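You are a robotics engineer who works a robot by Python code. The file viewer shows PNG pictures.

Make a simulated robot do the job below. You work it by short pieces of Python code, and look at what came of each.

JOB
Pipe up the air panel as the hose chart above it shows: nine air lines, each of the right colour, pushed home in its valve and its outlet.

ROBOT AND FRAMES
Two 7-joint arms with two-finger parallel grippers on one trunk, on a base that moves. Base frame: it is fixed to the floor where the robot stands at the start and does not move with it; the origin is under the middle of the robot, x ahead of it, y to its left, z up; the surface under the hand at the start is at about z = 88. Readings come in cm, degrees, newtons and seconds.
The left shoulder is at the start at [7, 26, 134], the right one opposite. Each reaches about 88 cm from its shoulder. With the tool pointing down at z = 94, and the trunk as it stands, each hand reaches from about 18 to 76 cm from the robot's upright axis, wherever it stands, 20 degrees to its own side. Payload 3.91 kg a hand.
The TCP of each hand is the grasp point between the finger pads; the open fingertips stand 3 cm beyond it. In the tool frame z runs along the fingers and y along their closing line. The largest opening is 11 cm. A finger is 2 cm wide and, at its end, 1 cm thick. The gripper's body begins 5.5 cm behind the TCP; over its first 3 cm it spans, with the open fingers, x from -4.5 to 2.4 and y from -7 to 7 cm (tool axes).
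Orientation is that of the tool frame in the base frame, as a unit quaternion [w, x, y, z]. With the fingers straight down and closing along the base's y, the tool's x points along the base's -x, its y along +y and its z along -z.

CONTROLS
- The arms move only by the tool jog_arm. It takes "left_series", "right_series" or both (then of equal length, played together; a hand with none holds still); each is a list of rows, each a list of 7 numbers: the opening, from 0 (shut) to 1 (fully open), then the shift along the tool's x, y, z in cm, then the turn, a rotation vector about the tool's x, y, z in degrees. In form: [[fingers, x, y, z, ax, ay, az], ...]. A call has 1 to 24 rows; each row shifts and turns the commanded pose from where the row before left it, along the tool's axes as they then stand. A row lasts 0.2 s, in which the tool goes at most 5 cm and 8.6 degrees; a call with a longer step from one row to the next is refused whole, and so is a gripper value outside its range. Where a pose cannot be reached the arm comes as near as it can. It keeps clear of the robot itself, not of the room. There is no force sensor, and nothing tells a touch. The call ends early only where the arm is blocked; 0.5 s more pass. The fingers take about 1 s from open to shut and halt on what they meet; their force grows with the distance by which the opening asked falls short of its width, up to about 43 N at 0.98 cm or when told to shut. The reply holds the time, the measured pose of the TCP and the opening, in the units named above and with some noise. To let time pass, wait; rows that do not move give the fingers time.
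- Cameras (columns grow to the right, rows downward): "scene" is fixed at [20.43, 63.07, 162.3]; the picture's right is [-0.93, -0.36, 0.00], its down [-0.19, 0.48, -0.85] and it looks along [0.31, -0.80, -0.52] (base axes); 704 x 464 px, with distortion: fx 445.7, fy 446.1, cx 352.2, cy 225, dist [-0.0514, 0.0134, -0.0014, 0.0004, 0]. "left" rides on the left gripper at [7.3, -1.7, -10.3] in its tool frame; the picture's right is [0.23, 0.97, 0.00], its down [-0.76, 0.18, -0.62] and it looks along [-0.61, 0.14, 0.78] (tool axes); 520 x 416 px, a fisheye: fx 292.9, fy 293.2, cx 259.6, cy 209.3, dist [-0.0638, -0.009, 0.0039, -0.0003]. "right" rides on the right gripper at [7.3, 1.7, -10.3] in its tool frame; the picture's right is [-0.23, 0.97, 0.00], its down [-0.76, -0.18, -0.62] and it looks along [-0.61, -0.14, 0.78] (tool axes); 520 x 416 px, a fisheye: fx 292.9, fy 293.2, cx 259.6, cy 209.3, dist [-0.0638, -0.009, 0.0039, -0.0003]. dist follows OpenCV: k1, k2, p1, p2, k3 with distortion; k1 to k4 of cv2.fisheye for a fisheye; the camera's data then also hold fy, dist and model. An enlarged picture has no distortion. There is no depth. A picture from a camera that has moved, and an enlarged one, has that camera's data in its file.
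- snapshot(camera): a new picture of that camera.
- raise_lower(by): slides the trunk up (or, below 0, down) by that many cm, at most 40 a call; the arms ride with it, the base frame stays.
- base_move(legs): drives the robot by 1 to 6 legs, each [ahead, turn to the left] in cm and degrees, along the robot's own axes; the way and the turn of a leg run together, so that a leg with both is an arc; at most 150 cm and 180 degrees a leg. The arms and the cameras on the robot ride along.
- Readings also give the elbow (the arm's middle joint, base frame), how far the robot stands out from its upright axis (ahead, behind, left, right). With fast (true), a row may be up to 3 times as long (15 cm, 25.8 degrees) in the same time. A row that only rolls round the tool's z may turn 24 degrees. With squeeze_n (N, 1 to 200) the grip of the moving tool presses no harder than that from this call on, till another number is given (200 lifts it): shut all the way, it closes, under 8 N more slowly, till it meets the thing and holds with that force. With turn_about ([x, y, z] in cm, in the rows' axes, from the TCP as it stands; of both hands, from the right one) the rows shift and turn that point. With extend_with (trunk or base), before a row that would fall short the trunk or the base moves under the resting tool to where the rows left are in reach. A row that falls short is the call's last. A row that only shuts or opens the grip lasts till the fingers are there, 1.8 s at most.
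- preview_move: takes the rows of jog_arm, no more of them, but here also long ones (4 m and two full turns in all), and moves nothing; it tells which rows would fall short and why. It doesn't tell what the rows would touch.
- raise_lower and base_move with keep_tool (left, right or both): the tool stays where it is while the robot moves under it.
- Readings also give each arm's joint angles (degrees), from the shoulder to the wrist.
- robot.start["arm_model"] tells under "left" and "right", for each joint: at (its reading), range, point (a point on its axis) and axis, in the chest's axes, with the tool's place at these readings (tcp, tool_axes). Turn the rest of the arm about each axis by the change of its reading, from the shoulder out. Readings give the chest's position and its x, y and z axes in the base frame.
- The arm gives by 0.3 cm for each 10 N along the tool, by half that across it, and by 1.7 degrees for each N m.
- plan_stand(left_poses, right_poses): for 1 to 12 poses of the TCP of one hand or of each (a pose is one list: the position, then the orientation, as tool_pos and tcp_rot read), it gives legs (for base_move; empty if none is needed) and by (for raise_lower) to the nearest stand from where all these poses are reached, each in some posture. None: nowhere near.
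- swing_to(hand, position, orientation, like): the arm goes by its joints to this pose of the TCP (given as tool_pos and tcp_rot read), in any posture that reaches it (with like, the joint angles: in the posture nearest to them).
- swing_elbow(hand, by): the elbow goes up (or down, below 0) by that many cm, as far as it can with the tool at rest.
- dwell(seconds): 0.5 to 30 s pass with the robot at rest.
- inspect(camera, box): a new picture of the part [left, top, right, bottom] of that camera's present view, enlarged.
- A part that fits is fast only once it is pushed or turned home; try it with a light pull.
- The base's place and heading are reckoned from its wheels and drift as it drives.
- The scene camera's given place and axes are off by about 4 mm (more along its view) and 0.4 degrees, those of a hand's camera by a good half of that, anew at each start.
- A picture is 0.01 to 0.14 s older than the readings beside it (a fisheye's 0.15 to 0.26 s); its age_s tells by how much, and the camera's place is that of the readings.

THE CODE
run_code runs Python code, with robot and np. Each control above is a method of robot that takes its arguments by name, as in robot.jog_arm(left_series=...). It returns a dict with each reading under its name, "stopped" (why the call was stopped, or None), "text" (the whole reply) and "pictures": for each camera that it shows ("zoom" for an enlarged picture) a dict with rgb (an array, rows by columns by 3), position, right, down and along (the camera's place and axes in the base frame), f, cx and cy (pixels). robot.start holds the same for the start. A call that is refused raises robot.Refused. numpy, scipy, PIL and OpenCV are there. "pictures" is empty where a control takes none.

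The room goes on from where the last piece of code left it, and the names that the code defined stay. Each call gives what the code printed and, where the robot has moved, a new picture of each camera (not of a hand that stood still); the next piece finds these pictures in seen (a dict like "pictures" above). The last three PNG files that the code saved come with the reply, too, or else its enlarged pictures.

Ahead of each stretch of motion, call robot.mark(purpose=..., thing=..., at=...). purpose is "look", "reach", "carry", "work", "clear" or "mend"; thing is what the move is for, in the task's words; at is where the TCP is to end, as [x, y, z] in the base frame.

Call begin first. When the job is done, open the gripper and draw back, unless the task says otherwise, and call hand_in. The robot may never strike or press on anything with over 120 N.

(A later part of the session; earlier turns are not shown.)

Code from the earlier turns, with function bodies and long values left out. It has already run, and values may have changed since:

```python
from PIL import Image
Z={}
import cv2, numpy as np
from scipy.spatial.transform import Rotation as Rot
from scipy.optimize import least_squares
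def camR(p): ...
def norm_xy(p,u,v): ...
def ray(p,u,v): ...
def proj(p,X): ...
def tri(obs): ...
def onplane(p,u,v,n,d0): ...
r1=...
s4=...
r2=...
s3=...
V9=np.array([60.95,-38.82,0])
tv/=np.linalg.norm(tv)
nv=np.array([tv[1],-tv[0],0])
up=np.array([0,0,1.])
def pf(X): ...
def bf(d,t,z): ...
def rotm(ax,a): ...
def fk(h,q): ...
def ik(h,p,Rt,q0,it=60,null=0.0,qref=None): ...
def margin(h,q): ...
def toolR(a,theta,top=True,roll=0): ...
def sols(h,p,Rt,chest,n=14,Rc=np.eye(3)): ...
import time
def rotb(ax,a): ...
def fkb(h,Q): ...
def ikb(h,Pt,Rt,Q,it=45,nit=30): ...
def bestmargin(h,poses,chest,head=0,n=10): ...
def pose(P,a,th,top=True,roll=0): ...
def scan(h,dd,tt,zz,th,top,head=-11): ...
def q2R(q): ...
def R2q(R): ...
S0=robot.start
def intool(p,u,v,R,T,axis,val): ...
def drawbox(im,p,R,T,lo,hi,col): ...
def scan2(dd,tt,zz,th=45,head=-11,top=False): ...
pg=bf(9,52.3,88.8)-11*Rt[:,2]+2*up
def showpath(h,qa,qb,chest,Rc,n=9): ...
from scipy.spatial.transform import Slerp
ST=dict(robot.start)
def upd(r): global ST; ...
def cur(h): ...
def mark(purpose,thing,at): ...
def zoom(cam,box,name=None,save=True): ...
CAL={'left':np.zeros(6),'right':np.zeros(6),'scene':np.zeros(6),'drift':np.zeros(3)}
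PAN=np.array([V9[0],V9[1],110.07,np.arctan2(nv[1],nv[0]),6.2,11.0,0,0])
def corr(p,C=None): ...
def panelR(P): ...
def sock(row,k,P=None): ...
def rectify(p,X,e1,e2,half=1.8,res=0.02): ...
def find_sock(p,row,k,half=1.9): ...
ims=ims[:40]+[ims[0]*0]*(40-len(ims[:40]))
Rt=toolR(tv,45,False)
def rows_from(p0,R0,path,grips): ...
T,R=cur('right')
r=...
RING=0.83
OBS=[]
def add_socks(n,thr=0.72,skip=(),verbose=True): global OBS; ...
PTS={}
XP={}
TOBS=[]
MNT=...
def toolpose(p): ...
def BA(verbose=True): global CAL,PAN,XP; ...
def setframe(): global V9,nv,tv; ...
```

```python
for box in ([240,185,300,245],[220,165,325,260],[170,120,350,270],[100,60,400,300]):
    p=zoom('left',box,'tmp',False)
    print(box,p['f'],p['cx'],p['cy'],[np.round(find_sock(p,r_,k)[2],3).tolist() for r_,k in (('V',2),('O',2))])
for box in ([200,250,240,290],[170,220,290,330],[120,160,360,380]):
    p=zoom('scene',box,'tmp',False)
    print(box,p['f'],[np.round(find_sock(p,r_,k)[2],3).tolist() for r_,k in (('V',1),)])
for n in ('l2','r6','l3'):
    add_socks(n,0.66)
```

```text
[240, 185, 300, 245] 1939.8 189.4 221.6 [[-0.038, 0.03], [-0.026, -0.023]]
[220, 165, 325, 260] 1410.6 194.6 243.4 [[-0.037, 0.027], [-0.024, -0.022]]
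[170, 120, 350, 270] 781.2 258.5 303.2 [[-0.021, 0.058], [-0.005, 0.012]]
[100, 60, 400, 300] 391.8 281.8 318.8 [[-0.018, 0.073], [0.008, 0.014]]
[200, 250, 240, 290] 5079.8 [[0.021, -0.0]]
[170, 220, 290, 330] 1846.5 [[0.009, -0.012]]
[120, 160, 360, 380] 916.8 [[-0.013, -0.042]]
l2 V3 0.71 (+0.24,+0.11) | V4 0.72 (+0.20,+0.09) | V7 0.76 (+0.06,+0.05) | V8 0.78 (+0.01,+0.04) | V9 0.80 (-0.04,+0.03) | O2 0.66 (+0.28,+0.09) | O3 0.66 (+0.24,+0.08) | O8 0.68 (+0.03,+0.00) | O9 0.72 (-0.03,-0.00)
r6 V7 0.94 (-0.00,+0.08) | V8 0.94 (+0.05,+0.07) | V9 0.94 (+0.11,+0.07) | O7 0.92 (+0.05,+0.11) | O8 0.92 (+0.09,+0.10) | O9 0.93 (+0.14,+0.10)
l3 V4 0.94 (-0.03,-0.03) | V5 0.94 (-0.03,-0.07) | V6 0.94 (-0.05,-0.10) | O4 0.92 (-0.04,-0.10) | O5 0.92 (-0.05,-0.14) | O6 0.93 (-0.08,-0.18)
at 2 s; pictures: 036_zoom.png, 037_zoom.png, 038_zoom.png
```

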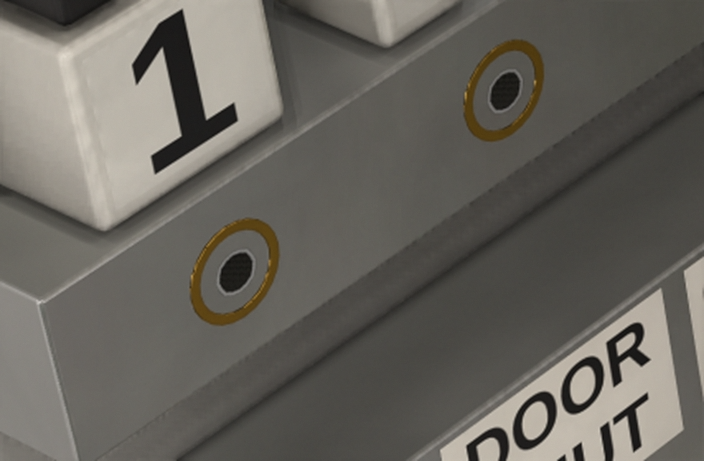

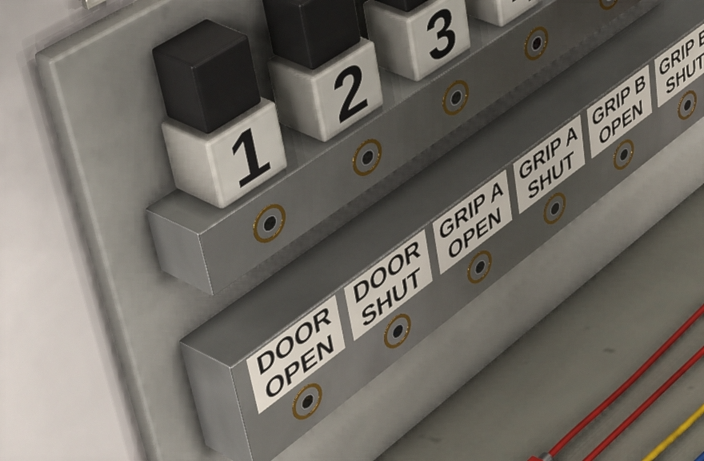

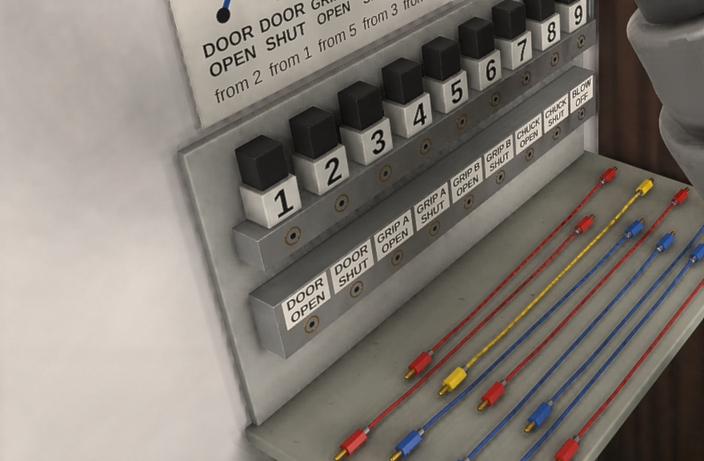

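```python
for k in ('left','right','scene'): CAL[k]=np.r_[CAL[k][:6],0.0]
def corr(p,C=None):
    C=C or CAL;c=C[p['cam']];R=camR(p);pos=np.array(p['position'],float)
    pos=pos+R@c[:3];R=R@Rot.from_rotvec(np.radians(c[3:6])).as_matrix()
    if p.get('pre') and p['cam']!='scene':
        D=rotm(up,np.radians(C['drift'][2]));pos=D@pos+np.r_[C['drift'][:2],0];R=D@R
    q=dict(p);q['position']=pos;q['right'],q['down'],q['along']=R.T
    q['f']=p['f']*(1+c[6]/100);q['cx']=p['cx']-.5;q['cy']=p['cy']-.5
    if 'fy' in p:q['fy']=p['fy']*(1+c[6]/100)
    return q
def BA(verbose=True):
    global PAN,CAL,XP
    keys=list(PTS)
    def unpack(x):
        return x[:8],{'left':x[8:15],'right':x[15:22],'scene':x[22:29],'drift':x[29:32]},{k:x[32+3*i:35+3*i] for i,k in enumerate(keys)}
    names=sorted({o[0] for o in OBS}|{n for v in PTS.values() for n,_ in v}|{o[0] for o in TOBS})
    ni={n:i for i,n in enumerate(names)}
    I=[ni[o[0]] for o in OBS]+[ni[n] for k in keys for n,_ in PTS[k]]+[ni[o[0]] for o in TOBS];I=np.array(I)
    UV=np.array([o[3] for o in OBS]+[uv for k in keys for n,uv in PTS[k]]+[o[2] for o in TOBS],float)
    SG=np.array([0.02]*len(OBS)+[0.04 for k in keys for _ in PTS[k]]+[o[3] for o in TOBS])
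    kk=np.array([9-o[2] for o in OBS]);oo=np.array([o[1]=='O' for o in OBS]);pi=[i for i,k in enumerate(keys) for _ in PTS[k]]
    XT=np.array([toolpose(Z[o[0]])[0]+toolpose(Z[o[0]])[1]@o[1] for o in TOBS]).reshape(-1,3)
    def res(x,split=False):
        P,C,X=unpack(x);Q=[corr(Z[n],C) for n in names]
        RR=np.array([np.array([q['right'],q['down'],q['along']]).T for q in Q])[I];pos=np.array([q['position'] for q in Q])[I];K=np.array([[q['f'],q['cx'],q['cy']] for q in Q])[I]
        Rp=panelR(P)
        Xw=np.r_[P[:3]+np.outer(kk*P[4],Rp[:,1])-np.outer(oo*P[5],Rp[:,2]),x[32:].reshape(-1,3)[pi].reshape(-1,3),XT]
        c=np.einsum('ni,nij->nj',Xw-pos,RR);nr=np.linalg.norm(c,axis=1)
        ex=(c[:,:2]/c[:,2:]-(UV-K[:,1:])/K[:,:1])*(c[:,2]**2/nr)[:,None]
        if split:return ex
        sc=[.2,.2,.2,.25,.25,.25,.7]
        pri=[C['left']/sc,C['right']/sc,C['scene']/[.4,.4,.8,.4,.4,.4,.7],C['drift']/[.3,.3,.3],P[6:8]/0.002]
        return np.concatenate([(ex/np.hypot(SG,0.0004*nr)[:,None]).ravel()]+pri)
    x0=np.concatenate([PAN,CAL['left'],CAL['right'],CAL['scene'],CAL['drift']]+[XP[k] for k in keys])
    s=least_squares(res,x0,loss='soft_l1',f_scale=2,x_scale='jac',max_nfev=25)
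    PAN,CAL,XP=unpack(s.x)
    if verbose:
        sd=np.sqrt(np.diag(np.linalg.inv(s.jac.T@s.jac)))
        print('PAN',PAN[:3],np.degrees(PAN[3]).round(2),PAN[4:6].round(3).tolist(),np.degrees(PAN[6:]),'sd',sd[:3])
        for k in CAL: print(k,CAL[k])
        o=res(s.x,True)
        print({n:round(float(np.sqrt((o[I==ni[n]]**2).mean())),3) for n in names})
    setframe()
BA()
for k in XP: print(k,pf(XP[k]),end=' ')
```

```text
PAN [ 60.8  -39.02 109.82] -11.34 [6.204, 10.991] [-0.04  0.04] sd [0.29 0.26 0.38]
left [-0.08 -0.01 -0.19  0.16  0.24 -0.26  0.39]
right [ 0.1   0.02  0.07  0.02 -0.31  0.18  0.22]
scene [-0.11  0.35  0.15  0.12  0.14  0.22 -0.24]
drift [-0.15  0.12 -0.06]
{'l2': 0.097, 'l3': 0.047, 'l4': 0.025, 'l5': 0.033, 'r1': 0.01, 'r2': 0.034, 'r3': 0.021, 'r6': 0.066, 's1': 0.011, 's2': 0.01, 's3': 0.019, 's4': 0.019}
R1 [24.88 -0.55 88.64] L1 [25.16 42.08 88.66] R2 [22.13  7.1  88.7 ] L2 [22.18 49.71 88.81] R3 [20.29 -3.06 88.52] L3 [20.24 39.66 88.74] R4 [17.55  7.39 88.62] L4 [17.51 49.97 88.73] R5 [14.45 -2.75 88.56] L5 [14.49 39.96 88.72] R6 [12.67  6.97 88.58] L6 [11.37 49.66 88.78] R7 [ 9.13 -2.22 88.56] L7 [ 9.66 40.55 88.67] R8 [ 6.55  9.79 88.56] L8 [ 6.62 52.42 88.76] R9 [ 3.18 -1.95 88.49] L9 [ 5.01 40.73 88.73]
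at 2 s; pictures: none, as the robot has not moved
```

```python
def warp(c,w):
    # true camera-frame direction -> direction as the given lens data would report it
    r=np.hypot(c[:,0],c[:,1]);th=np.arctan2(r,c[:,2]);e=c[:,:2]/np.maximum(r,1e-9)[:,None]*th[:,None]
    w=np.atleast_2d(w)
    e=e*(1+w[:,0]/100+w[:,3]/100*th**2)[:,None]+w[:,1:3]/100
    t2=np.maximum(np.linalg.norm(e,axis=1),1e-9)
    return np.c_[e/t2[:,None]*np.sin(t2)[:,None],np.cos(t2)]
def unwarp(d,w):
    d=d/np.linalg.norm(d,axis=1)[:,None];c=d.copy()
    for _ in range(4): c=c+d-warp(c,w);c/=np.linalg.norm(c,axis=1)[:,None]
    return c
def proj(p,X):
    X=np.atleast_2d(np.array(X,float));c=(X-np.array(p['position']))@camR(p)
    if 'w' in p:c=warp(c,p['w'])
    fy=p.get('fy',p['f'])
    if 'model' not in p: return np.c_[p['f']*c[:,0]/c[:,2]+p['cx'],fy*c[:,1]/c[:,2]+p['cy']]
    K=np.array([[p['f'],0,p['cx']],[0,fy,p['cy']],[0,0,1]])
    if p['model']=='fisheye':
        r=np.hypot(c[:,0],c[:,1]); th=np.arctan2(r,c[:,2]); k=p['dist']
        td=th*(1+k[0]*th**2+k[1]*th**4+k[2]*th**6+k[3]*th**8)
        return np.c_[p['f']*td*c[:,0]/np.maximum(r,1e-9)+p['cx'],fy*td*c[:,1]/np.maximum(r,1e-9)+p['cy']]
    return cv2.projectPoints(c.reshape(-1,1,3),np.zeros(3),np.zeros(3),K,np.array(p['dist'],float))[0][:,0]
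def ray(p,u,v):
    x,y=norm_xy(p,u,v);d=np.array([[x,y,1.]])
    if 'w' in p:d=unwarp(d,p['w'])
    d=camR(p)@d[0];return np.array(p['position'],float),d/np.linalg.norm(d)
for k in ('left','right','scene'): CAL[k]=np.r_[CAL[k][:7],0,0,0]
def corr(p,C=None):
    C=C or CAL;c=C[p['cam']];R=camR(p);pos=np.array(p['position'],float)
    pos=pos+R@c[:3];R=R@Rot.from_rotvec(np.radians(c[3:6])).as_matrix()
    if p.get('pre') and p['cam']!='scene':
        D=rotm(up,np.radians(C['drift'][2]));pos=D@pos+np.r_[C['drift'][:2],0];R=D@R
    q=dict(p);q['position']=pos;q['right'],q['down'],q['along']=R.T
    q['cx']=p['cx']-.5;q['cy']=p['cy']-.5;q['w']=c[6:10]
    return q
def BA(verbose=True):
    global PAN,CAL,XP
    keys=list(PTS)
    def unpack(x):
        return x[:8],{'left':x[8:18],'right':x[18:28],'scene':x[28:38],'drift':x[38:41]},{k:x[41+3*i:44+3*i] for i,k in enumerate(keys)}
    names=sorted({o[0] for o in OBS}|{n for v in PTS.values() for n,_ in v}|{o[0] for o in TOBS})
    ni={n:i for i,n in enumerate(names)}
    I=[ni[o[0]] for o in OBS]+[ni[n] for k in keys for n,_ in PTS[k]]+[ni[o[0]] for o in TOBS];I=np.array(I)
    UV=np.array([o[3] for o in OBS]+[uv for k in keys for n,uv in PTS[k]]+[o[2] for o in TOBS],float)
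    SG=np.array([0.02]*len(OBS)+[0.04 for k in keys for _ in PTS[k]]+[o[3] for o in TOBS])
    kk=np.array([9-o[2] for o in OBS]);oo=np.array([o[1]=='O' for o in OBS]);pi=[i for i,k in enumerate(keys) for _ in PTS[k]]
    XT=np.array([toolpose(Z[o[0]])[0]+toolpose(Z[o[0]])[1]@o[1] for o in TOBS]).reshape(-1,3)
    def res(x,split=False):
        P,C,X=unpack(x);Q=[corr(Z[n],C) for n in names]
        RR=np.array([np.array([q['right'],q['down'],q['along']]).T for q in Q])[I];pos=np.array([q['position'] for q in Q])[I];K=np.array([[q['f'],q['cx'],q['cy']] for q in Q])[I];W=np.array([q['w'] for q in Q])[I]
        Rp=panelR(P)
        Xw=np.r_[P[:3]+np.outer(kk*P[4],Rp[:,1])-np.outer(oo*P[5],Rp[:,2]),x[41:].reshape(-1,3)[pi].reshape(-1,3),XT]
        c=np.einsum('ni,nij->nj',Xw-pos,RR);nr=np.linalg.norm(c,axis=1);c=warp(c,W)
        ex=(c[:,:2]/c[:,2:]-(UV-K[:,1:])/K[:,:1])*(c[:,2]**2*nr)[:,None]
        if split:return ex
        sc=[.2,.2,.2,.25,.25,.25,.7,.7,.7,1.0]
        pri=[C['left']/sc,C['right']/sc,C['scene']/[.4,.4,.8,.4,.4,.4,.7,.5,.5,1.0],C['drift']/[.3,.3,.3],P[6:8]/0.001,[(P[4]-6.2)/0.01,(P[5]-11)/0.05]]
        zs=x[41:].reshape(-1,3)[[i for i,k in enumerate(keys) if k[0] in 'RL'],2];pri.append((zs-zs.mean())/0.06)
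        return np.concatenate([(ex/np.hypot(SG,0.0004*nr)[:,None]).ravel()]+pri)
    x0=np.concatenate([PAN,CAL['left'],CAL['right'],CAL['scene'],CAL['drift']]+[XP[k] for k in keys])
    s=least_squares(res,x0,loss='soft_l1',f_scale=2,x_scale='jac',max_nfev=25)
    PAN,CAL,XP=unpack(s.x)
    if verbose:
        sd=np.sqrt(np.diag(np.linalg.inv(s.jac.T@s.jac)))
        print('PAN',PAN[:3],np.degrees(PAN[3]).round(2),PAN[4:6].round(3).tolist(),np.degrees(PAN[6:]),'sd',sd[:3])
        for k in CAL: print(k,CAL[k])
        o=res(s.x,True)
        print({n:round(float(np.sqrt((o[I==ni[n]]**2).mean())),3) for n in names})
    setframe()
BA()
for k in XP: print(k,pf(XP[k]),end=' ')
```

```text
PAN [ 60.68 -38.89 110.  ] -11.31 [6.202, 10.991] [-0.   -0.02] sd [0.22 0.2  0.24]
left [-0.16 -0.04 -0.07  0.21 -0.16 -0.35  0.   -1.02 -0.09 -0.51]
right [ 0.17  0.06 -0.04 -0.19 -0.01  0.18  0.02  0.53  0.48  0.18]
scene [-0.03  0.39  0.07  0.11  0.14  0.16 -0.33  0.01  0.11 -0.6 ]
drift [-0.14  0.14 -0.06]
{'l2': 0.085, 'l3': 0.054, 'l4': 0.025, 'l5': 0.031, 'r1': 0.012, 'r2': 0.029, 'r3': 0.021, 'r6': 0.062, 's1': 0.007, 's2': 0.01, 's3': 0.024, 's4': 0.026}
R1 [24.88 -0.57 88.83] L1 [25.17 42.03 88.8 ] R2 [22.13  7.06 88.84] L2 [22.18 49.68 88.84] R3 [20.32 -3.04 88.8 ] L3 [20.24 39.62 88.83] R4 [17.56  7.37 88.82] L4 [17.52 49.94 88.81] R5 [14.49 -2.74 88.81] L5 [14.49 39.93 88.83] R6 [12.71  6.97 88.81] L6 [11.37 49.64 88.84] R7 [ 9.17 -2.21 88.81] L7 [ 9.68 40.52 88.81] R8 [ 6.6   9.78 88.8 ] L8 [ 6.62 52.41 88.83] R9 [ 3.26 -1.92 88.79] L9 [ 5.   40.71 88.83]
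at 2 s; pictures: none, as the robot has not moved
```

```python
for i in range(4):
    r=upd(robot.dwell(seconds=0.5))
    p=robot.snapshot(camera='right')['pictures']['right']
    print(r['time'],r['right_tool_pos'],r['right_tcp_rot'],p['position'].tolist(),p['right'].tolist(),p['along'].tolist())
    zoom('right',[265,120,375,210],'tmp',False);add_socks('tmp')
OBS=[o for o in OBS if o[0]!='tmp']
```

```text
2.4 [40.07, -34.37, 141.93] [0.0, 0.106, 0.994, 0.001] [33.4, -31.14, 152.11] [0.4259, 0.9048, 0.002] [0.5633, -0.2634, -0.7831]
tmp V7 0.95 (+0.22,-0.11) | V8 0.96 (+0.18,-0.10) | V9 0.96 (+0.15,-0.09) | O7 0.93 (+0.20,-0.12) | O8 0.93 (+0.16,-0.11) | O9 0.94 (+0.13,-0.10)
2.9 [40.24, -34.29, 141.9] [0.0, 0.106, 0.994, 0.001] [33.43, -31.01, 152.14] [0.4261, 0.9047, 0.0012] [0.5643, -0.2647, -0.782]
tmp V7 0.96 (+0.22,-0.40) | V8 0.97 (+0.14,-0.40) | V9 0.96 (+0.07,-0.39) | O7 0.93 (+0.21,-0.50) | O8 0.94 (+0.14,-0.50) | O9 0.94 (+0.06,-0.50)
3.4 [40.26, -34.24, 142.01] [0.0, 0.106, 0.994, 0.001] [33.34, -31.04, 152.32] [0.4274, 0.9041, 0.0003] [0.5637, -0.2662, -0.7819]
tmp V7 0.96 (+0.25,-0.44) | V8 0.96 (+0.20,-0.44) | V9 0.96 (+0.15,-0.43) | O7 0.93 (+0.27,-0.51) | O8 0.93 (+0.21,-0.50) | O9 0.94 (+0.16,-0.49)
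3.9 [40.24, -34.25, 142.02] [0.0, 0.106, 0.994, 0.001] [33.31, -31.04, 152.32] [0.4274, 0.9041, 0.0004] [0.5638, -0.2662, -0.7819]
tmp V7 0.96 (+0.22,-0.38) | V8 0.96 (+0.18,-0.37) | V9 0.96 (+0.15,-0.36) | O7 0.93 (+0.24,-0.43) | O8 0.94 (+0.19,-0.42) | O9 0.94 (+0.16,-0.40)
at 4 s; pictures: scene, 044_zoom.png, 047_zoom.png, 050_zoom.png
```

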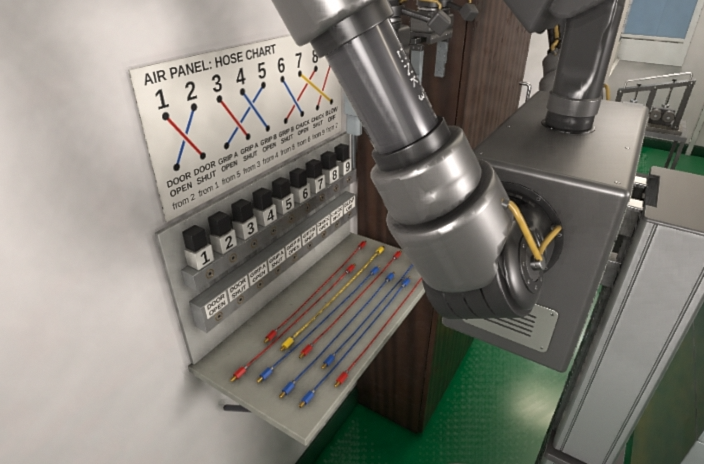

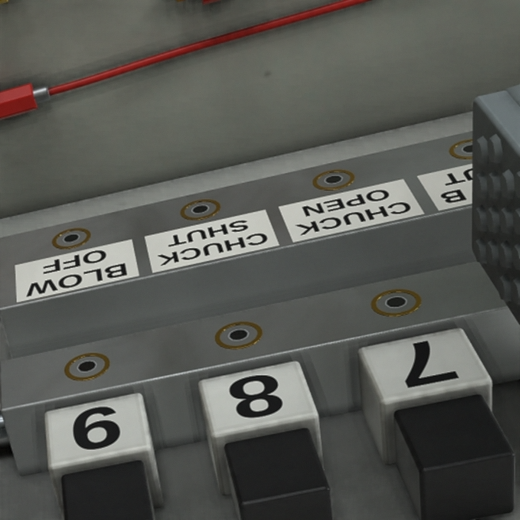

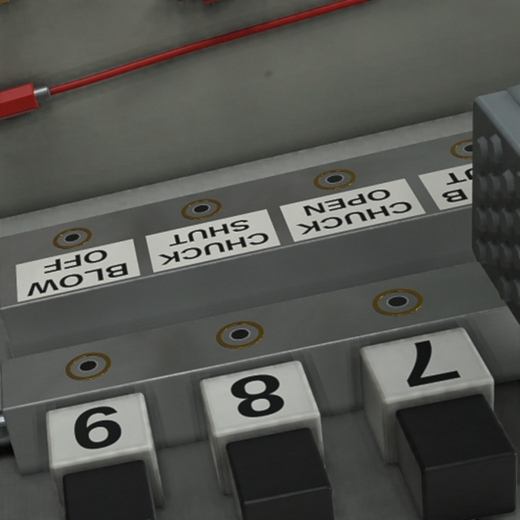

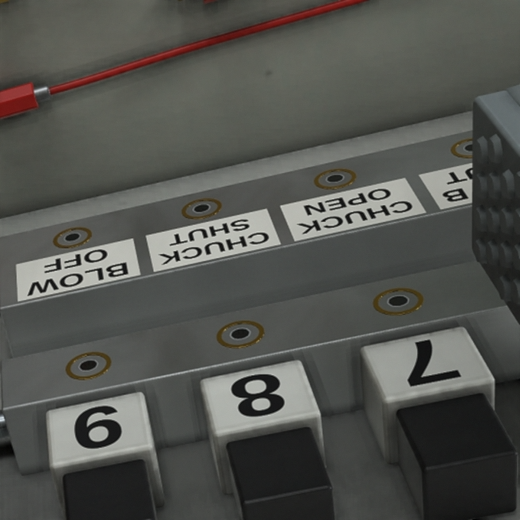

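```python
for n,p in Z.items():
    p['g']=None if p['cam']=='scene' else (p['cam'],0.0 if p.get('pre') else 1.9)
NU={}
def zoom(cam,box,name=None,save=True):
    box=[int(round(b)) for b in box]
    r=robot.inspect(camera=cam,box=box)
    p=r['pictures']['zoom'];p['cam']=cam;p['g']=None
    if cam!='scene': p['T'],p['R']=cur(cam);p['g']=(cam,tuple(p['position']))
    if name:
        Z[name]=p
        if save: Image.fromarray(p['rgb']).save(name+'.png')
    return p
def corr(p,C=None,N=None):
    C=C or CAL;N=NU if N is None else N;c=C[p['cam']];R=camR(p);pos=np.array(p['position'],float)
    if p.get('g') in N:
        n=N[p['g']];pos=pos+n[:3];R=Rot.from_rotvec(np.radians(n[3:])).as_matrix()@R
    pos=pos+R@c[:3];R=R@Rot.from_rotvec(np.radians(c[3:6])).as_matrix()
    if p.get('pre') and p['cam']!='scene':
        D=rotm(up,np.radians(C['drift'][2]));pos=D@pos+np.r_[C['drift'][:2],0];R=D@R
    q=dict(p);q['position']=pos;q['right'],q['down'],q['along']=R.T
    q['cx']=p['cx']-.5;q['cy']=p['cy']-.5;q['w']=c[6:10]
    return q
def toolpose(p,N=None):
    N=NU if N is None else N
    m,Rm=MNT[p['cam']];U,_,Vt=np.linalg.svd(Rm);R=camR(p);pos=np.array(p['position'],float)
    if p.get('g') in N:
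        n=N[p['g']];pos=pos+n[:3];R=Rot.from_rotvec(np.radians(n[3:])).as_matrix()@R
    R=R@(U@Vt).T
    return pos-R@m,R
def BA(verbose=True):
    global PAN,CAL,XP
    keys=list(PTS)
    names=sorted({o[0] for o in OBS}|{n for v in PTS.values() for n,_ in v}|{o[0] for o in TOBS})
    G=[];[G.append(Z[n]['g']) for n in names if Z[n]['g'] and Z[n]['g'] not in G]
    e0=41+3*len(keys)
    def unpack(x):
        return x[:8],{'left':x[8:18],'right':x[18:28],'scene':x[28:38],'drift':x[38:41]},{k:x[41+3*i:44+3*i] for i,k in enumerate(keys)},{g:x[e0+6*i:e0+6*i+6] for i,g in enumerate(G)}
    ni={n:i for i,n in enumerate(names)}
    I=[ni[o[0]] for o in OBS]+[ni[n] for k in keys for n,_ in PTS[k]]+[ni[o[0]] for o in TOBS];I=np.array(I)
    UV=np.array([o[3] for o in OBS]+[uv for k in keys for n,uv in PTS[k]]+[o[2] for o in TOBS],float)
    SG=np.array([0.015]*len(OBS)+[0.04 for k in keys for _ in PTS[k]]+[o[3] for o in TOBS])
    kk=np.array([9-o[2] for o in OBS]);oo=np.array([o[1]=='O' for o in OBS]);pi=[i for i,k in enumerate(keys) for _ in PTS[k]]
    def res(x,split=False):
        P,C,X,N=unpack(x);Q=[corr(Z[n],C,N) for n in names]
        TP={n:toolpose(Z[n],N) for n in {o[0] for o in TOBS}}
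        XT=np.array([TP[o[0]][0]+TP[o[0]][1]@o[1] for o in TOBS]).reshape(-1,3)
        RR=np.array([np.array([q['right'],q['down'],q['along']]).T for q in Q])[I];pos=np.array([q['position'] for q in Q])[I];K=np.array([[q['f'],q['cx'],q['cy']] for q in Q])[I];W=np.array([q['w'] for q in Q])[I]
        Rp=panelR(P)
        Xw=np.r_[P[:3]+np.outer(kk*P[4],Rp[:,1])-np.outer(oo*P[5],Rp[:,2]),x[41:e0].reshape(-1,3)[pi].reshape(-1,3),XT]
        c=np.einsum('ni,nij->nj',Xw-pos,RR);nr=np.linalg.norm(c,axis=1);c=warp(c,W)
        ex=(c[:,:2]/c[:,2:]-(UV-K[:,1:])/K[:,:1])*(c[:,2]**2*nr)[:,None]
        if split:return ex
        sc=[.2,.2,.2,.25,.25,.25,.3,.2,.2,.3]
        pri=[C['left']/sc,C['right']/sc,C['scene']/[.4,.4,.8,.4,.4,.4,.3,.2,.2,.3],C['drift']/[.3,.3,.3],P[6:8]/0.001,[(P[4]-6.2)/0.01,(P[5]-11)/0.05],(x[e0:].reshape(-1,6)/[.09,.09,.09,.07,.07,.07]).ravel()]
        zs=x[41:e0].reshape(-1,3)[[i for i,k in enumerate(keys) if k[0] in 'RL'],2];pri.append((zs-zs.mean())/0.04)
        return np.concatenate([(ex/np.hypot(SG,0.0002*nr)[:,None]).ravel()]+pri)
    x0=np.concatenate([PAN,CAL['left'],CAL['right'],CAL['scene'],CAL['drift']]+[XP[k] for k in keys]+[NU.get(g,np.zeros(6)) for g in G])
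    s=least_squares(res,x0,loss='soft_l1',f_scale=2.5,x_scale='jac',max_nfev=20)
    PAN,CAL,XP,N=unpack(s.x);NU.update(N)
    if verbose:
        sd=np.sqrt(np.diag(np.linalg.inv(s.jac.T@s.jac)))
        print('PAN',PAN[:3],np.degrees(PAN[3]).round(2),PAN[4:6].round(3).tolist(),np.degrees(PAN[6:]),'sd',sd[:3])
        for k in CAL: print(k,CAL[k])
        o=res(s.x,True)
        print({n:round(float(np.sqrt((o[I==ni[n]]**2).mean())),3) for n in names})
        print('nu',np.array([N[g] for g in G]))
    setframe()
zoom('right',[265,120,375,210],'r9',False);add_socks('r9')
zoom('left',[130,165,235,250],'l7',False);add_socks('l7')
zoom('left',[220,165,325,260],'l8',False);add_socks('l8')
t0=time.time();BA();print(time.time()-t0)
for k in XP: print(k,pf(XP[k]),end=' ')
print()
Rt=toolR(tv,45,False);pg=bf(8,52.4,88.8)-12*Rt[:,2]+1*up
chest=np.array(ST['chest position']);Rc=np.array(ST['chest axes']).T
print(pf(chest))
qg=sols('right',pg,Rt,chest,n=12,Rc=Rc)[0];print(qg)
qa=np.array(ST['right_joint angles'])
path=[]
for s in np.linspace(0,1,21)[1:]:
    x,R,_,_=fk('right',qa+(qg-qa)*s);path.append((Rc@x+chest-nv*7*np.sin(np.pi*s),Rc@R))
print(robot.preview_move(right_series=rows_from(*cur('right'),path,[.5]*20))['text'])
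```

```text
r9 V7 0.96 (+0.22,-0.38) | V8 0.96 (+0.18,-0.37) | V9 0.96 (+0.15,-0.36) | O7 0.93 (+0.24,-0.43) | O8 0.93 (+0.19,-0.42) | O9 0.94 (+0.16,-0.40)
l7 V4 0.95 (+0.19,-0.20) | V5 0.95 (+0.11,-0.24) | V6 0.94 (+0.02,-0.28) | O4 0.92 (+0.16,-0.29) | O5 0.93 (+0.09,-0.33) | O6 0.94 (+0.00,-0.38)
l8 V1 0.95 (+0.36,-0.08) | V2 0.95 (+0.32,-0.12) | V3 0.94 (+0.27,-0.16) | O1 0.86 (+0.32,-0.14) | O2 0.93 (+0.29,-0.19) | O3 0.93 (+0.24,-0.24)
PAN [ 60.74 -39.19 110.02] -11.32 [6.198, 10.979] [-0.01 -0.09] sd [0.19 0.18 0.19]
left [ 0.1   0.05 -0.1   0.14  0.02 -0.18 -0.21 -0.01  0.04 -0.03]
right [-0.08  0.07  0.09 -0.01 -0.17  0.12  0.13  0.12  0.06  0.15]
scene [ 0.09  0.41  0.08  0.24  0.12  0.18 -0.05  0.02  0.05 -0.12]
drift [-0.24  0.01  0.02]
{'l2': 0.004, 'l3': 0.007, 'l4': 0.007, 'l5': 0.022, 'l7': 0.007, 'l8': 0.008, 'r1': 0.015, 'r2': 0.02, 'r3': 0.005, 'r6': 0.013, 'r9': 0.003, 's1': 0.004, 's2': 0.006, 's3': 0.022, 's4': 0.021}
nu [[ 0.02  0.07  0.06  0.02 -0.04  0.05]
 [ 0.13 -0.15 -0.1  -0.03  0.09 -0.03]
 [-0.21  0.09  0.06  0.01 -0.03 -0.01]
 [-0.04 -0.07  0.07 -0.02 -0.05 -0.03]
 [ 0.17 -0.04 -0.05  0.01  0.01 -0.02]
 [-0.07  0.08 -0.02  0.01  0.04  0.04]]
5.4240875244140625
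R1 [24.82 -0.65 88.8 ] L1 [25.16 42.01 88.78] R2 [22.08  6.98 88.81] L2 [22.16 49.65 88.82] R3 [20.25 -3.1  88.79] L3 [20.23 39.59 88.81] R4 [17.52  7.31 88.8 ] L4 [17.51 49.9  88.8 ] R5 [14.42 -2.8  88.8 ] L5 [14.49 39.89 88.81] R6 [12.66  6.91 88.79] L6 [11.36 49.59 88.82] R7 [ 9.11 -2.27 88.8 ] L7 [ 9.69 40.47 88.79] R8 [ 6.55  9.74 88.79] L8 [ 6.61 52.35 88.82] R9 [ 3.2  -1.96 88.79] L9 [ 5.   40.63 88.81] 
[ 58.32  27.4  133.96]
[ 60.85  -0.25 -74.71  73.37 -53.03 -10.22  54.13]
every row is in reach
at 4 s; pictures: scene, 052_zoom.png, 053_zoom.png, 054_zoom.png
```

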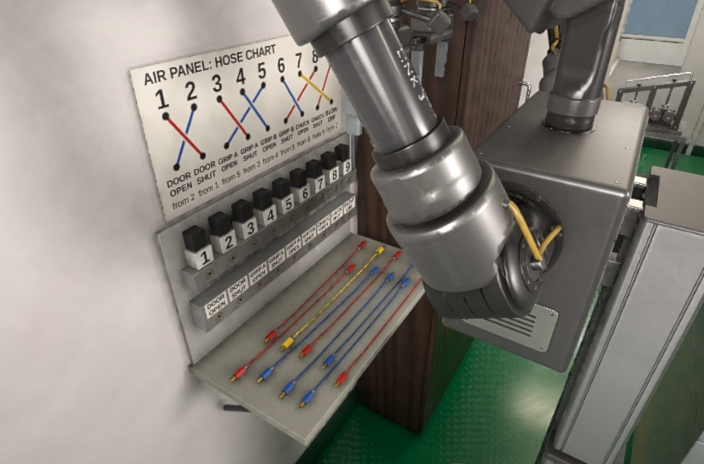

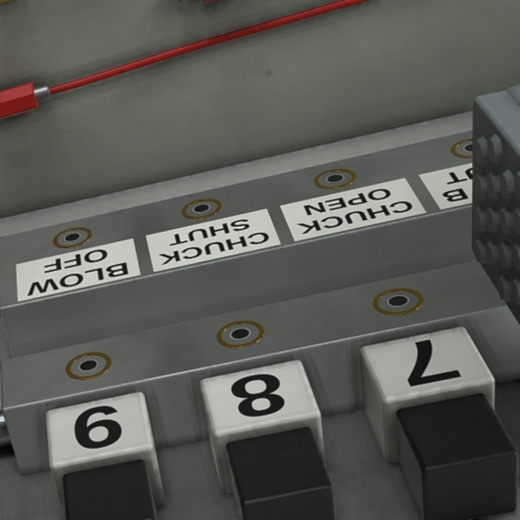

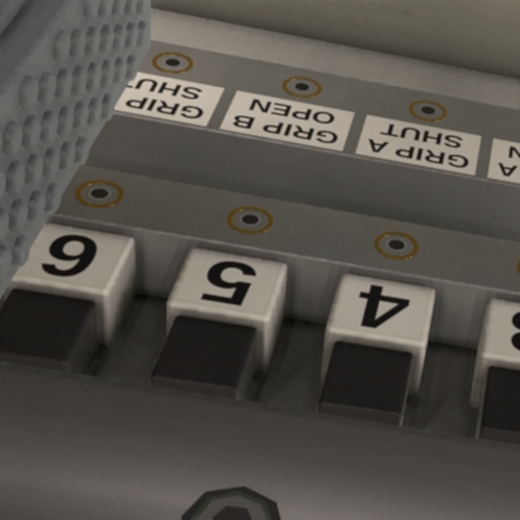

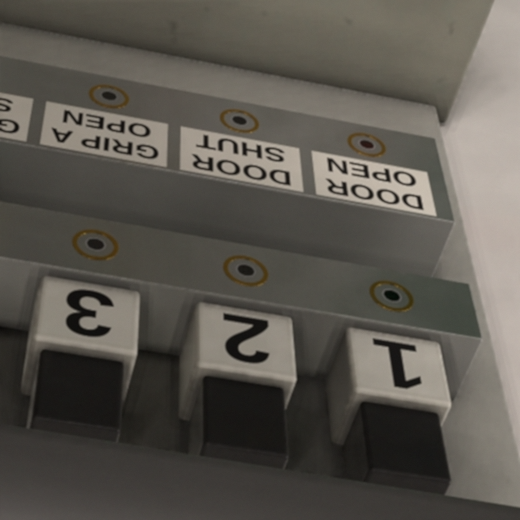

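```python
def meas(h):
    T,R=cur(h);p=robot.snapshot(camera=h)['pictures'][h];p['cam']=h
    T2,R2=toolpose(p,{})
    return (T+T2)/2,Rot.from_matrix([R,R2]).mean().as_matrix()
CMD={h:meas(h) for h in ('left','right')};GRIP={'left':1.0,'right':1.0}
def dense(wps,rounds=4):
    P=np.array([w[0] for w in wps],float);Q=[Rot.from_matrix(w[1]).as_quat() for w in wps]
    for i in range(1,len(Q)):
        if Q[i]@Q[i-1]<0:Q[i]=-Q[i]
    X=np.c_[P,np.array(Q)]
    for _ in range(rounds):
        if len(X)<3:break
        Y=[X[0]]
        for i in range(len(X)-1):
            if i>0:Y.append(0.75*X[i]+0.25*X[i+1])
            if i<len(X)-2:Y.append(0.25*X[i]+0.75*X[i+1])
        X=np.array(Y+[X[-1]])
    s=np.linspace(0,len(X)-1,300);X=np.array([np.interp(s,np.arange(len(X)),X[:,j]) for j in range(7)]).T
    return X
def plan(h,wps,v=4.2,w=7.8,n=None,start=None,rin=2.0,rout=2.5):
    X=dense([start or CMD[h]]+list(wps));Rs=Rot.from_quat(X[:,3:])
    dl=np.maximum(np.linalg.norm(np.diff(X[:,:3],axis=0),axis=1)/v,np.degrees((Rs[:-1].inv()*Rs[1:]).magnitude())/w)+1e-9
    L=np.r_[0,np.cumsum(dl)]
    def prof(n):
        k=np.arange(n)+0.5;sp=np.minimum(1,np.minimum((k+0.3)/rin,(n-k+0.2)/rout));return sp
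    m=1
    while prof(m).sum()<L[-1]:m+=1
    n=max(m,n or 0);sp=prof(n);s=np.cumsum(sp)/sp.sum()*L[-1]
    Y=np.array([np.interp(s,L,X[:,j]) for j in range(7)]).T
    return [(y[:3],Rot.from_quat(y[3:]).as_matrix()) for y in Y]
def series(h,path,grip):
    if grip is None:grip=GRIP[h]
    g=[grip]*len(path) if np.isscalar(grip) else list(grip)
    return rows_from(*CMD[h],path,g)
def preview(**paths):
    kw={}
    for h,path in paths.items():
        st=max(1,int(np.ceil(len(path)/24)));pp=path[::-1][::st][::-1]
        kw[h+'_series']=series(h,pp,None)
    return robot.preview_move(**kw)['text']
def run(paths,grips={},quiet=False,**kw):
    n=max(len(p) for p in paths.values());ser={}
    for h,p in paths.items():
        g=grips.get(h);g=[GRIP[h] if g is None else g]*len(p) if (g is None or np.isscalar(g)) else list(g)
        ser[h]=series(h,list(p)+[p[-1]]*(n-len(p)),g+[g[-1]]*(n-len(g)))
    for i in range(0,n,24):
        r=upd(robot.jog_arm(**{h+'_series':s[i:i+24] for h,s in ser.items()},**kw))
        if r.get('stopped'):
            print(r['text']);
            for h in paths: CMD[h]=meas(h)
            return r
    for h,p in paths.items():
        CMD[h]=p[-1];GRIP[h]=ser[h][-1][0]
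        if not quiet: report(h)
    return r
def report(h):
    T,R=meas(h);e=T-CMD[h][0]
    print(h,'t',ST['time'],'tip',pf(T+3*R[:,2]),'err d,t,z',np.array([-e@nv,e@tv,e[2]]),'rot',np.degrees(Rot.from_matrix(CMD[h][1].T@R).as_rotvec()),'w',ST[h+'_width'],'q',ST[h+'_joint angles'],'elbow',pf(ST[h+'_elbow']).round(0),'chest z',ST['chest position'][2])
wps=[path[i] for i in (3,7,11,15,19)]
P1=plan('right',wps,v=4.7,w=8.3)
print(len(P1),preview(right=P1))
mark('reach','red air line for valve 1 to DOOR SHUT, left plug',pg)
r=run({'right':P1},{'right':2.8/11})
print(r['text'])
```

```text
17 every row is in reach
STOPPED stopped in row 6 (right hand): the arm was blocked; the commanded pose is now the measured one
time: 5.4
left_tool_pos: [40.52, 0.42, 143.58]
left_tcp_rot: [0.001, 0.105, 0.994, 0.0]
left_width: 10.99
left_joint angles: [151.9, 16.3, -89.8, 115.1, -74.0, 60.7, -161.5]
left_elbow: [40.0, 26.75, 166.82]
right_tool_pos: [45.23, -28.44, 136.18]
right_tcp_rot: [0.018, -0.113, 0.993, 0.03]
right_width: 2.77
right_joint angles: [148.4, 29.3, -114.0, 117.5, -67.8, 46.8, 153.5]
right_elbow: [25.53, -47.37, 162.46]
right joints allow a turn about the tool's z of: [20.0, -330.0]
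trunk travel left (down, up): [-85.0, 9.0]
robot x, y, heading: [8.87, -1.11, -12.1]
stands out: [45.8, 28.4, 39.2, 49.6]
chest position: [8.91, -1.02, 133.98]
chest axes: [[0.9779, -0.2091, 0.0007], [0.2091, 0.9779, 0.0006], [-0.0008, -0.0004, 1.0]]
stopped in row 6 (right hand): the arm was blocked; the commanded pose is now the measured one
time: 5.4
left_tool_pos: [40.52, 0.42, 143.58]
left_tcp_rot: [0.001, 0.105, 0.994, 0.0]
left_width: 10.99
left_joint angles: [151.9, 16.3, -89.8, 115.1, -74.0, 60.7, -161.5]
left_elbow: [40.0, 26.75, 166.82]
right_tool_pos: [45.23, -28.44, 136.18]
right_tcp_rot: [0.018, -0.113, 0.993, 0.03]
right_width: 2.77
right_joint angles: [148.4, 29.3, -114.0, 117.5, -67.8, 46.8, 153.5]
right_elbow: [25.53, -47.37, 162.46]
right joints allow a turn about the tool's z of: [20.0, -330.0]
trunk travel left (down, up): [-85.0, 9.0]
robot x, y, heading: [8.87, -1.11, -12.1]
stands out: [45.8, 28.4, 39.2, 49.6]
chest position: [8.91, -1.02, 133.98]
chest axes: [[0.9779, -0.2091, 0.0007], [0.2091, 0.9779, 0.0006], [-0.0008, -0.0004, 1.0]]
stopped in row 6 (right hand): the arm was blocked; the commanded pose is now the measured one
at 5 s; pictures: scene, right
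```

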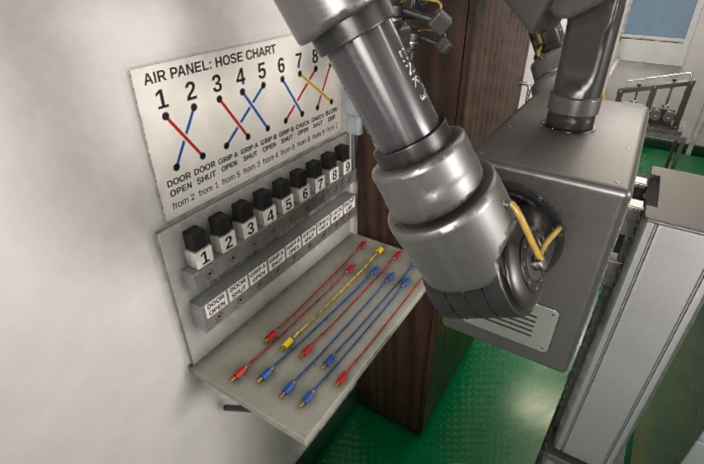

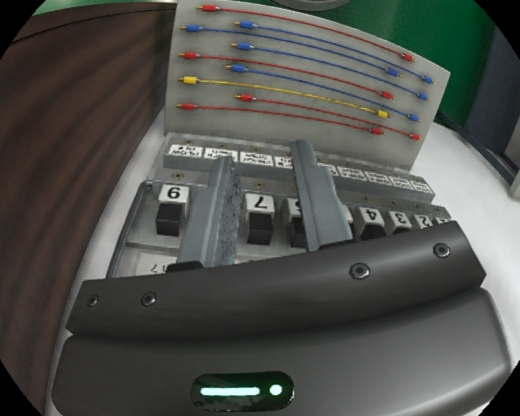

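```python
def chestpose(): return np.array(ST['chest position']),np.array(ST['chest axes']).T
def body(h,q,chest=None,Rc=None):
    if chest is None: chest,Rc=chestpose()
    x,R,pts,axs=fk(h,q);W=lambda v:Rc@v+chest
    sh,el,j5,j6,j7=[W(pts[i]) for i in (1,3,4,5,6)];x=W(x);R=Rc@R
    S=[]
    for s in np.linspace(0.3,0.9,5):S.append(('upper',sh+(el-sh)*s,5.5))
    S.append(('elbow',el,7.7))
    for s in np.linspace(0.2,1,5):S.append(('fore',el+(j5-el)*s,5.5))
    S+=[('wrist',j6,4.5),('wrist',j7,3.8)]
    for y in(-3,0,3):
        for z in(-7.5,-10):S.append(('hand',x+R@[0,y,z],2.6))
    S.append(('cam',x+R@[7.3,1.7 if h=='right' else -1.7,-10.3],2.2))
    S.append(('box',x+R@[-3,0,-7.5],2.0))
    return S
BOX={'cabinet':((-5,-72,0),(26,-10.7,200)),'wall':((-20,-200,0),(-3.1,200,250)),'panel':((-4,-4,96),(0,53.5,119.5)),'shelf':((-4,-7,86),(27,56.7,88.1))}
def clear(h,q):
    best={}
    for n,c,r in body(h,q):
        p=pf(c)
        for b,(lo,hi) in BOX.items():
            d=np.linalg.norm(np.maximum(np.maximum(np.array(lo)-p,p-np.array(hi)),0))-r
            if b not in best or d<best[b][0]:best[b]=(round(float(d),1),n)
    return best
def follow(h,path,q=None):
    chest,Rc=chestpose();q=np.array(ST[h+'_joint angles']) if q is None else q;out=[]
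    for p,R in path:
        q,e=ik(h,Rc.T@(p-chest),Rc.T@R,q,it=8);out.append((q,e))
    return out
for i,(q,e) in enumerate(follow('right',P1[:8],qa)): print(i+1,q.round(1),pf(P1[i][0]).round(1),pf(Rc@fk('right',q)[2][3]+chest).round(1),clear('right',q)['cabinet'])
print(pf(CMD['right'][0]),ST['right_joint angles'],clear('right',np.array(ST['right_joint angles'])))
zoom('scene',[380,0,600,150],'a')
```

```text
1 [ 156.9   33.3 -115.1  116.   -81.6   54.8  161.1] [ 20.7   1.7 141.3] [ 37.7 -17.3 163.9] (2.0, 'fore')
2 [ 153.6   32.5 -113.5  116.9  -77.3   52.2  159.3] [ 19.6   3.6 139.7] [ 36.  -16.9 163.4] (0.8, 'fore')
3 [ 150.1   31.3 -112.3  117.5  -73.    49.1  156.3] [ 18.4   5.8 137.9] [ 34.  -16.1 162.7] (-0.3, 'fore')
4 [ 146.4   29.7 -111.3  117.7  -68.9   45.6  152.8] [ 17.2   8.1 135.9] [ 32.  -15.2 161.9] (-1.7, 'elbow')
5 [ 142.4   28.  -110.5  117.9  -64.6   41.6  149.1] [ 16.2  10.6 133.7] [ 29.8 -14.2 160.8] (-3.9, 'elbow')
6 [ 138.1   26.1 -110.   117.8  -60.4   37.2  144.9] [ 15.2  13.3 131.2] [ 27.5 -13.  159.5] (-6.2, 'elbow')
7 [ 133.4   23.8 -109.8  117.2  -56.3   32.4  140.1] [ 14.3  16.3 128.5] [ 25.1 -11.7 157.8] (-7.7, 'elbow')
8 [ 128.4   21.3 -109.9  116.   -52.    27.2  134.5] [ 13.5  19.5 125.5] [ 22.7 -10.1 155.7] (-7.2, 'elbow')
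[ 17.37   7.55 136.18] [148.4, 29.3, -114.0, 117.5, -67.8, 46.8, 153.5] {'cabinet': (-0.9, 'elbow'), 'wall': (15.8, 'box'), 'panel': (26.4, 'hand'), 'shelf': (52.2, 'upper')}
at 5 s; pictures: a.png
```

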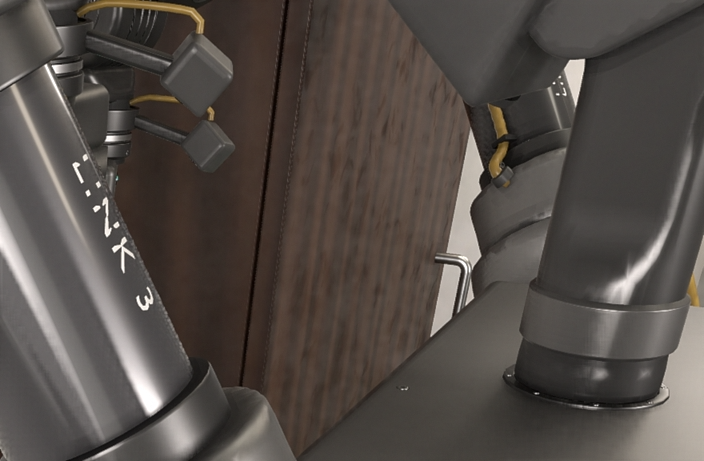

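```python
def selfclear(qr,ql):
    A=body('right',qr);B=body('left',ql)
    a=np.array([x[1] for x in A]);b=np.array([x[1] for x in B]);ra=np.array([x[2] for x in A]);rb=np.array([x[2] for x in B])
    return float((np.linalg.norm(a[:,None]-b[None],axis=2)-ra[:,None]-rb[None]).min())
def check(h,path,q=None,qo=None,show=False):
    o='left' if h=='right' else 'right';qo=np.array(ST[o+'_joint angles']) if qo is None else qo
    F=follow(h,path,q);rows=[]
    for i,(q,e) in enumerate(F):
        c=clear(h,q);sc=selfclear(q,qo) if h=='right' else selfclear(qo,q)
        rows.append([c['cabinet'][0],min(c['wall'][0],c['panel'][0]),c['shelf'][0],sc,margin(h,q),-e])
        if show: print(i+1,q.round(0),'el',pf(body(h,q)[5][1]).round(0),c['cabinet'],min(c['wall'],c['panel']),c['shelf'],round(sc,1),round(margin(h,q)),round(e,2))
    return np.array(rows),F[-1][0]
R0=CMD['right'][1];SL=Slerp([0,1],Rot.from_matrix([R0,Rt]))
res=[]
for d1,t1,z1,f1 in [(d1,t1,z1,f1) for d1 in (19,23,27) for t1 in (18,24,30) for z1 in (128,120) for f1 in (0.4,0.7)]:
    wps=[(bf(d1,t1,z1),SL(f1).as_matrix()),(bf(16,40,108),SL(0.95).as_matrix()),(pg,Rt)]
    P=plan('right',wps,v=4.7,w=8.3);c,q=check('right',P)
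    res.append((round(c[2:,0].min(),1),c[0,0],c[:,1].min(),round(c[:,3].min(),1),round(c[:,4].min()),round(c[:,5].min(),2),(d1,t1,z1,f1),len(P),q.round(0).tolist()))
for x in sorted(res,reverse=True)[:14]:print(x)
```

```text
(np.float64(-4.2), np.float64(-1.1), np.float64(2.4), np.float64(17.0), 0, np.float64(-0.75), (27, 18, 120, 0.7), 16, [95.0, -13.0, -146.0, 79.0, 11.0, 6.0, 105.0])
(np.float64(-5.2), np.float64(-1.5), np.float64(2.4), np.float64(6.0), 0, np.float64(-0.17), (27, 30, 120, 0.4), 15, [96.0, -14.0, -147.0, 79.0, 12.0, 6.0, 106.0])
(np.float64(-5.8), np.float64(-1.3), np.float64(2.4), np.float64(8.4), 2, np.float64(-0.0), (27, 24, 128, 0.4), 15, [83.0, -2.0, -116.0, 79.0, -19.0, 5.0, 82.0])
(np.float64(-5.8), np.float64(-1.5), np.float64(2.4), np.float64(5.1), 4, np.float64(-0.0), (23, 30, 128, 0.4), 15, [84.0, -3.0, -119.0, 79.0, -16.0, 5.0, 85.0])
(np.float64(-5.9), np.float64(-1.6), np.float64(2.4), np.float64(6.0), 9, np.float64(-0.0), (19, 30, 128, 0.4), 15, [85.0, -3.0, -120.0, 79.0, -15.0, 5.0, 85.0])
(np.float64(-6.4), np.float64(-1.2), np.float64(2.4), np.float64(8.3), 7, np.float64(-0.0), (27, 30, 128, 0.7), 16, [83.0, -2.0, -117.0, 79.0, -18.0, 5.0, 82.0])
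(np.float64(-6.5), np.float64(-1.8), np.float64(2.4), np.float64(7.8), 8, np.float64(-0.0), (19, 30, 120, 0.4), 15, [84.0, -3.0, -120.0, 79.0, -16.0, 5.0, 85.0])
(np.float64(-6.6), np.float64(-1.4), np.float64(2.4), np.float64(9.0), 7, np.float64(-0.0), (23, 24, 128, 0.4), 15, [83.0, -3.0, -118.0, 79.0, -17.0, 5.0, 83.0])
(np.float64(-6.7), np.float64(-1.7), np.float64(2.4), np.float64(6.8), 3, np.float64(-0.0), (23, 30, 120, 0.4), 15, [84.0, -3.0, -118.0, 79.0, -17.0, 5.0, 84.0])
(np.float64(-6.9), np.float64(-1.4), np.float64(2.4), np.float64(13.6), 0, np.float64(-0.07), (27, 18, 120, 0.4), 15, [91.0, -8.0, -134.0, 79.0, -1.0, 6.0, 96.0])
(np.float64(-6.9), np.float64(-1.4), np.float64(2.4), np.float64(4.5), 0, np.float64(-0.3), (27, 30, 128, 0.4), 15, [75.0, 0.0, -101.0, 77.0, -33.0, 1.0, 71.0])
(np.float64(-7.0), np.float64(-1.3), np.float64(2.4), np.float64(9.0), 12, np.float64(-0.0), (23, 30, 128, 0.7), 16, [83.0, -3.0, -118.0, 79.0, -17.0, 5.0, 83.0])
(np.float64(-7.1), np.float64(-1.5), np.float64(2.4), np.float64(10.0), 1, np.float64(-0.0), (27, 24, 120, 0.4), 15, [82.0, -2.0, -114.0, 78.0, -20.0, 4.0, 81.0])
(np.float64(-7.4), np.float64(-1.4), np.float64(2.4), np.float64(10.0), 16, np.float64(-0.0), (19, 30, 128, 0.7), 16, [84.0, -3.0, -119.0, 79.0, -16.0, 5.0, 84.0])
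at 5 s; pictures: none, as the robot has not moved
```

```python
from scipy.optimize import minimize
def trunkclear(h,q):
    chest,Rc=chestpose();m=1e9
    for n,c,r in body(h,q):
        if n=='upper':continue
        p=Rc.T@(c-chest)
        for lo,hi in (((-20,-17,-30),(17,17,12)),((-12,-13,12),(20,13,55))):
            m=min(m,np.linalg.norm(np.maximum(np.maximum(np.array(lo)-p,p-np.array(hi)),0))-r)
    return m
def clear_raw(h,q):
    B=body(h,q);p=np.array([pf(c) for _,c,_ in B]);r=np.array([x[2] for x in B])
    return {b:float((np.linalg.norm(np.maximum(np.maximum(np.array(lo)-p,p-np.array(hi)),0),axis=1)-r).min()) for b,(lo,hi) in BOX.items()}
qn=np.array(ST['right_joint angles']);ql=np.array(ST['left_joint angles'])
def cost(qv):
    c=0.002*(np.linalg.norm(qv-qn)+np.linalg.norm(qg-qv))+0.01*max(0,10-margin('right',qv))**2
    for a,b,ss in ((qn,qv,(0.25,0.5,0.75,1)),(qv,qg,(0.15,0.3,0.45,0.6,0.8))):
        for s in ss:
            q=a+(b-a)*s;k=clear_raw('right',q);need=4 if a is qv else -0.9+4.9*s
            c+=max(0,need-k['cabinet'])**2+max(0,5-k['wall'])**2+0.3*max(0,2.5-k['panel'])**2+max(0,5-selfclear(q,ql))**2+max(0,3-trunkclear('right',q))**2
    return c
s=minimize(cost,np.array([145,0,-100,110,-65,35,130.]),method='Powell',options=dict(maxfev=1200,xtol=0.3))
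qv=s.x;print(qv,s.fun)
for a,b in ((qn,qv),(qv,qg)):
    for s_ in np.linspace(0,1,9):
        q=a+(b-a)*s_;B=body('right',q);x,R,_,_=fk('right',q)
        print(q.round(0),'el',pf(B[5][1]).round(0),'tcp',pf(Rc@x+chest).round(0),{k:round(v,1) for k,v in clear_raw('right',q).items()},round(selfclear(q,ql),1),round(trunkclear('right',q),1))
```

```text
[ 163.03    5.62 -133.11  120.72  -68.44   43.62  133.51] 0.5587875093520512
[ 148.   29. -114.  118.  -68.   47.  154.] el [ 33. -15. 163.] tcp [ 17.   8. 136.] {'cabinet': -0.9, 'wall': 15.8, 'panel': 26.4, 'shelf': 52.2} 18.9 11.5
[ 150.   26. -116.  118.  -68.   46.  151.] el [ 33. -13. 164.] tcp [ 17.   8. 136.] {'cabinet': -0.5, 'wall': 16.0, 'panel': 26.4, 'shelf': 52.6} 17.3 10.5
[ 152.   23. -119.  118.  -68.   46.  149.] el [ 34. -12. 165.] tcp [ 17.   7. 136.] {'cabinet': 0.1, 'wall': 16.2, 'panel': 26.4, 'shelf': 52.5} 15.8 9.6
[ 154.   20. -121.  119.  -68.   46.  146.] el [ 34. -10. 166.] tcp [ 17.   7. 136.] {'cabinet': 0.7, 'wall': 16.4, 'panel': 26.4, 'shelf': 52.3} 14.4 8.6
[ 156.   17. -124.  119.  -68.   45.  144.] el [ 35.  -8. 167.] tcp [ 17.   6. 136.] {'cabinet': 1.8, 'wall': 16.6, 'panel': 26.5, 'shelf': 52.1} 13.0 7.5
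[ 158.   15. -126.  120.  -68.   45.  141.] el [ 36.  -6. 168.] tcp [ 17.   6. 136.] {'cabinet': 3.2, 'wall': 16.8, 'panel': 26.6, 'shelf': 52.0} 11.8 6.5
[ 159.   12. -128.  120.  -68.   44.  139.] el [ 37.  -4. 168.] tcp [ 17.   5. 137.] {'cabinet': 4.8, 'wall': 17.0, 'panel': 26.8, 'shelf': 52.0} 10.6 5.5
[ 161.    9. -131.  120.  -68.   44.  136.] el [ 38.  -2. 169.] tcp [ 17.   5. 137.] {'cabinet': 6.6, 'wall': 17.2, 'panel': 27.0, 'shelf': 52.1} 9.6 4.2
[ 163.    6. -133.  121.  -68.   44.  134.] el [ 39.  -0. 170.] tcp [ 18.   4. 138.] {'cabinet': 8.6, 'wall': 17.4, 'panel': 27.3, 'shelf': 52.3} 8.6 3.0
[ 163.    6. -133.  121.  -68.   44.  134.] el [ 39.  -0. 170.] tcp [ 18.   4. 138.] {'cabinet': 8.6, 'wall': 17.4, 'panel': 27.3, 'shelf': 52.3} 8.6 3.0
[ 150.    5. -126.  115.  -67.   37.  124.] el [ 31.   0. 166.] tcp [ 13.  11. 132.] {'cabinet': 4.4, 'wall': 12.7, 'panel': 21.2, 'shelf': 47.7} 6.2 7.0
[ 137.    4. -119.  109.  -65.   30.  114.] el [ 25.   1. 161.] tcp [ 11.  18. 127.] {'cabinet': 3.8, 'wall': 9.7, 'panel': 15.1, 'shelf': 42.8} 5.9 11.2
[ 125.    3. -111.  103.  -63.   23.  104.] el [ 20.   1. 155.] tcp [ 10.  25. 122.] {'cabinet': 4.4, 'wall': 8.0, 'panel': 9.9, 'shelf': 38.1} 7.4 14.8
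[ 112.    3. -104.   97.  -61.   17.   94.] el [ 16.   2. 147.] tcp [  9.  31. 117.] {'cabinet': 4.9, 'wall': 7.2, 'panel': 5.9, 'shelf': 33.7} 10.4 17.7
[ 99.   2. -97.  91. -59.  10.  84.] el [ 14.   2. 140.] tcp [  9.  37. 113.] {'cabinet': 5.5, 'wall': 6.6, 'panel': 3.6, 'shelf': 29.4} 14.5 20.0
[ 86.   1. -89.  85. -57.   3.  74.] el [ 14.   3. 132.] tcp [  9.  41. 109.] {'cabinet': 6.0, 'wall': 5.6, 'panel': 2.7, 'shelf': 23.5} 19.8 20.9
[ 74.   0. -82.  79. -55.  -3.  64.] el [ 15.   3. 124.] tcp [  8.  43. 105.] {'cabinet': 6.4, 'wall': 4.4, 'panel': 2.2, 'shelf': 17.2} 25.9 19.5
[ 61.  -0. -75.  73. -53. -10.  54.] el [ 18.   4. 116.] tcp [ 8. 44. 98.] {'cabinet': 6.9, 'wall': 4.5, 'panel': 1.4, 'shelf': 10.2} 31.7 16.4
at 5 s; pictures: none, as the robot has not moved
```

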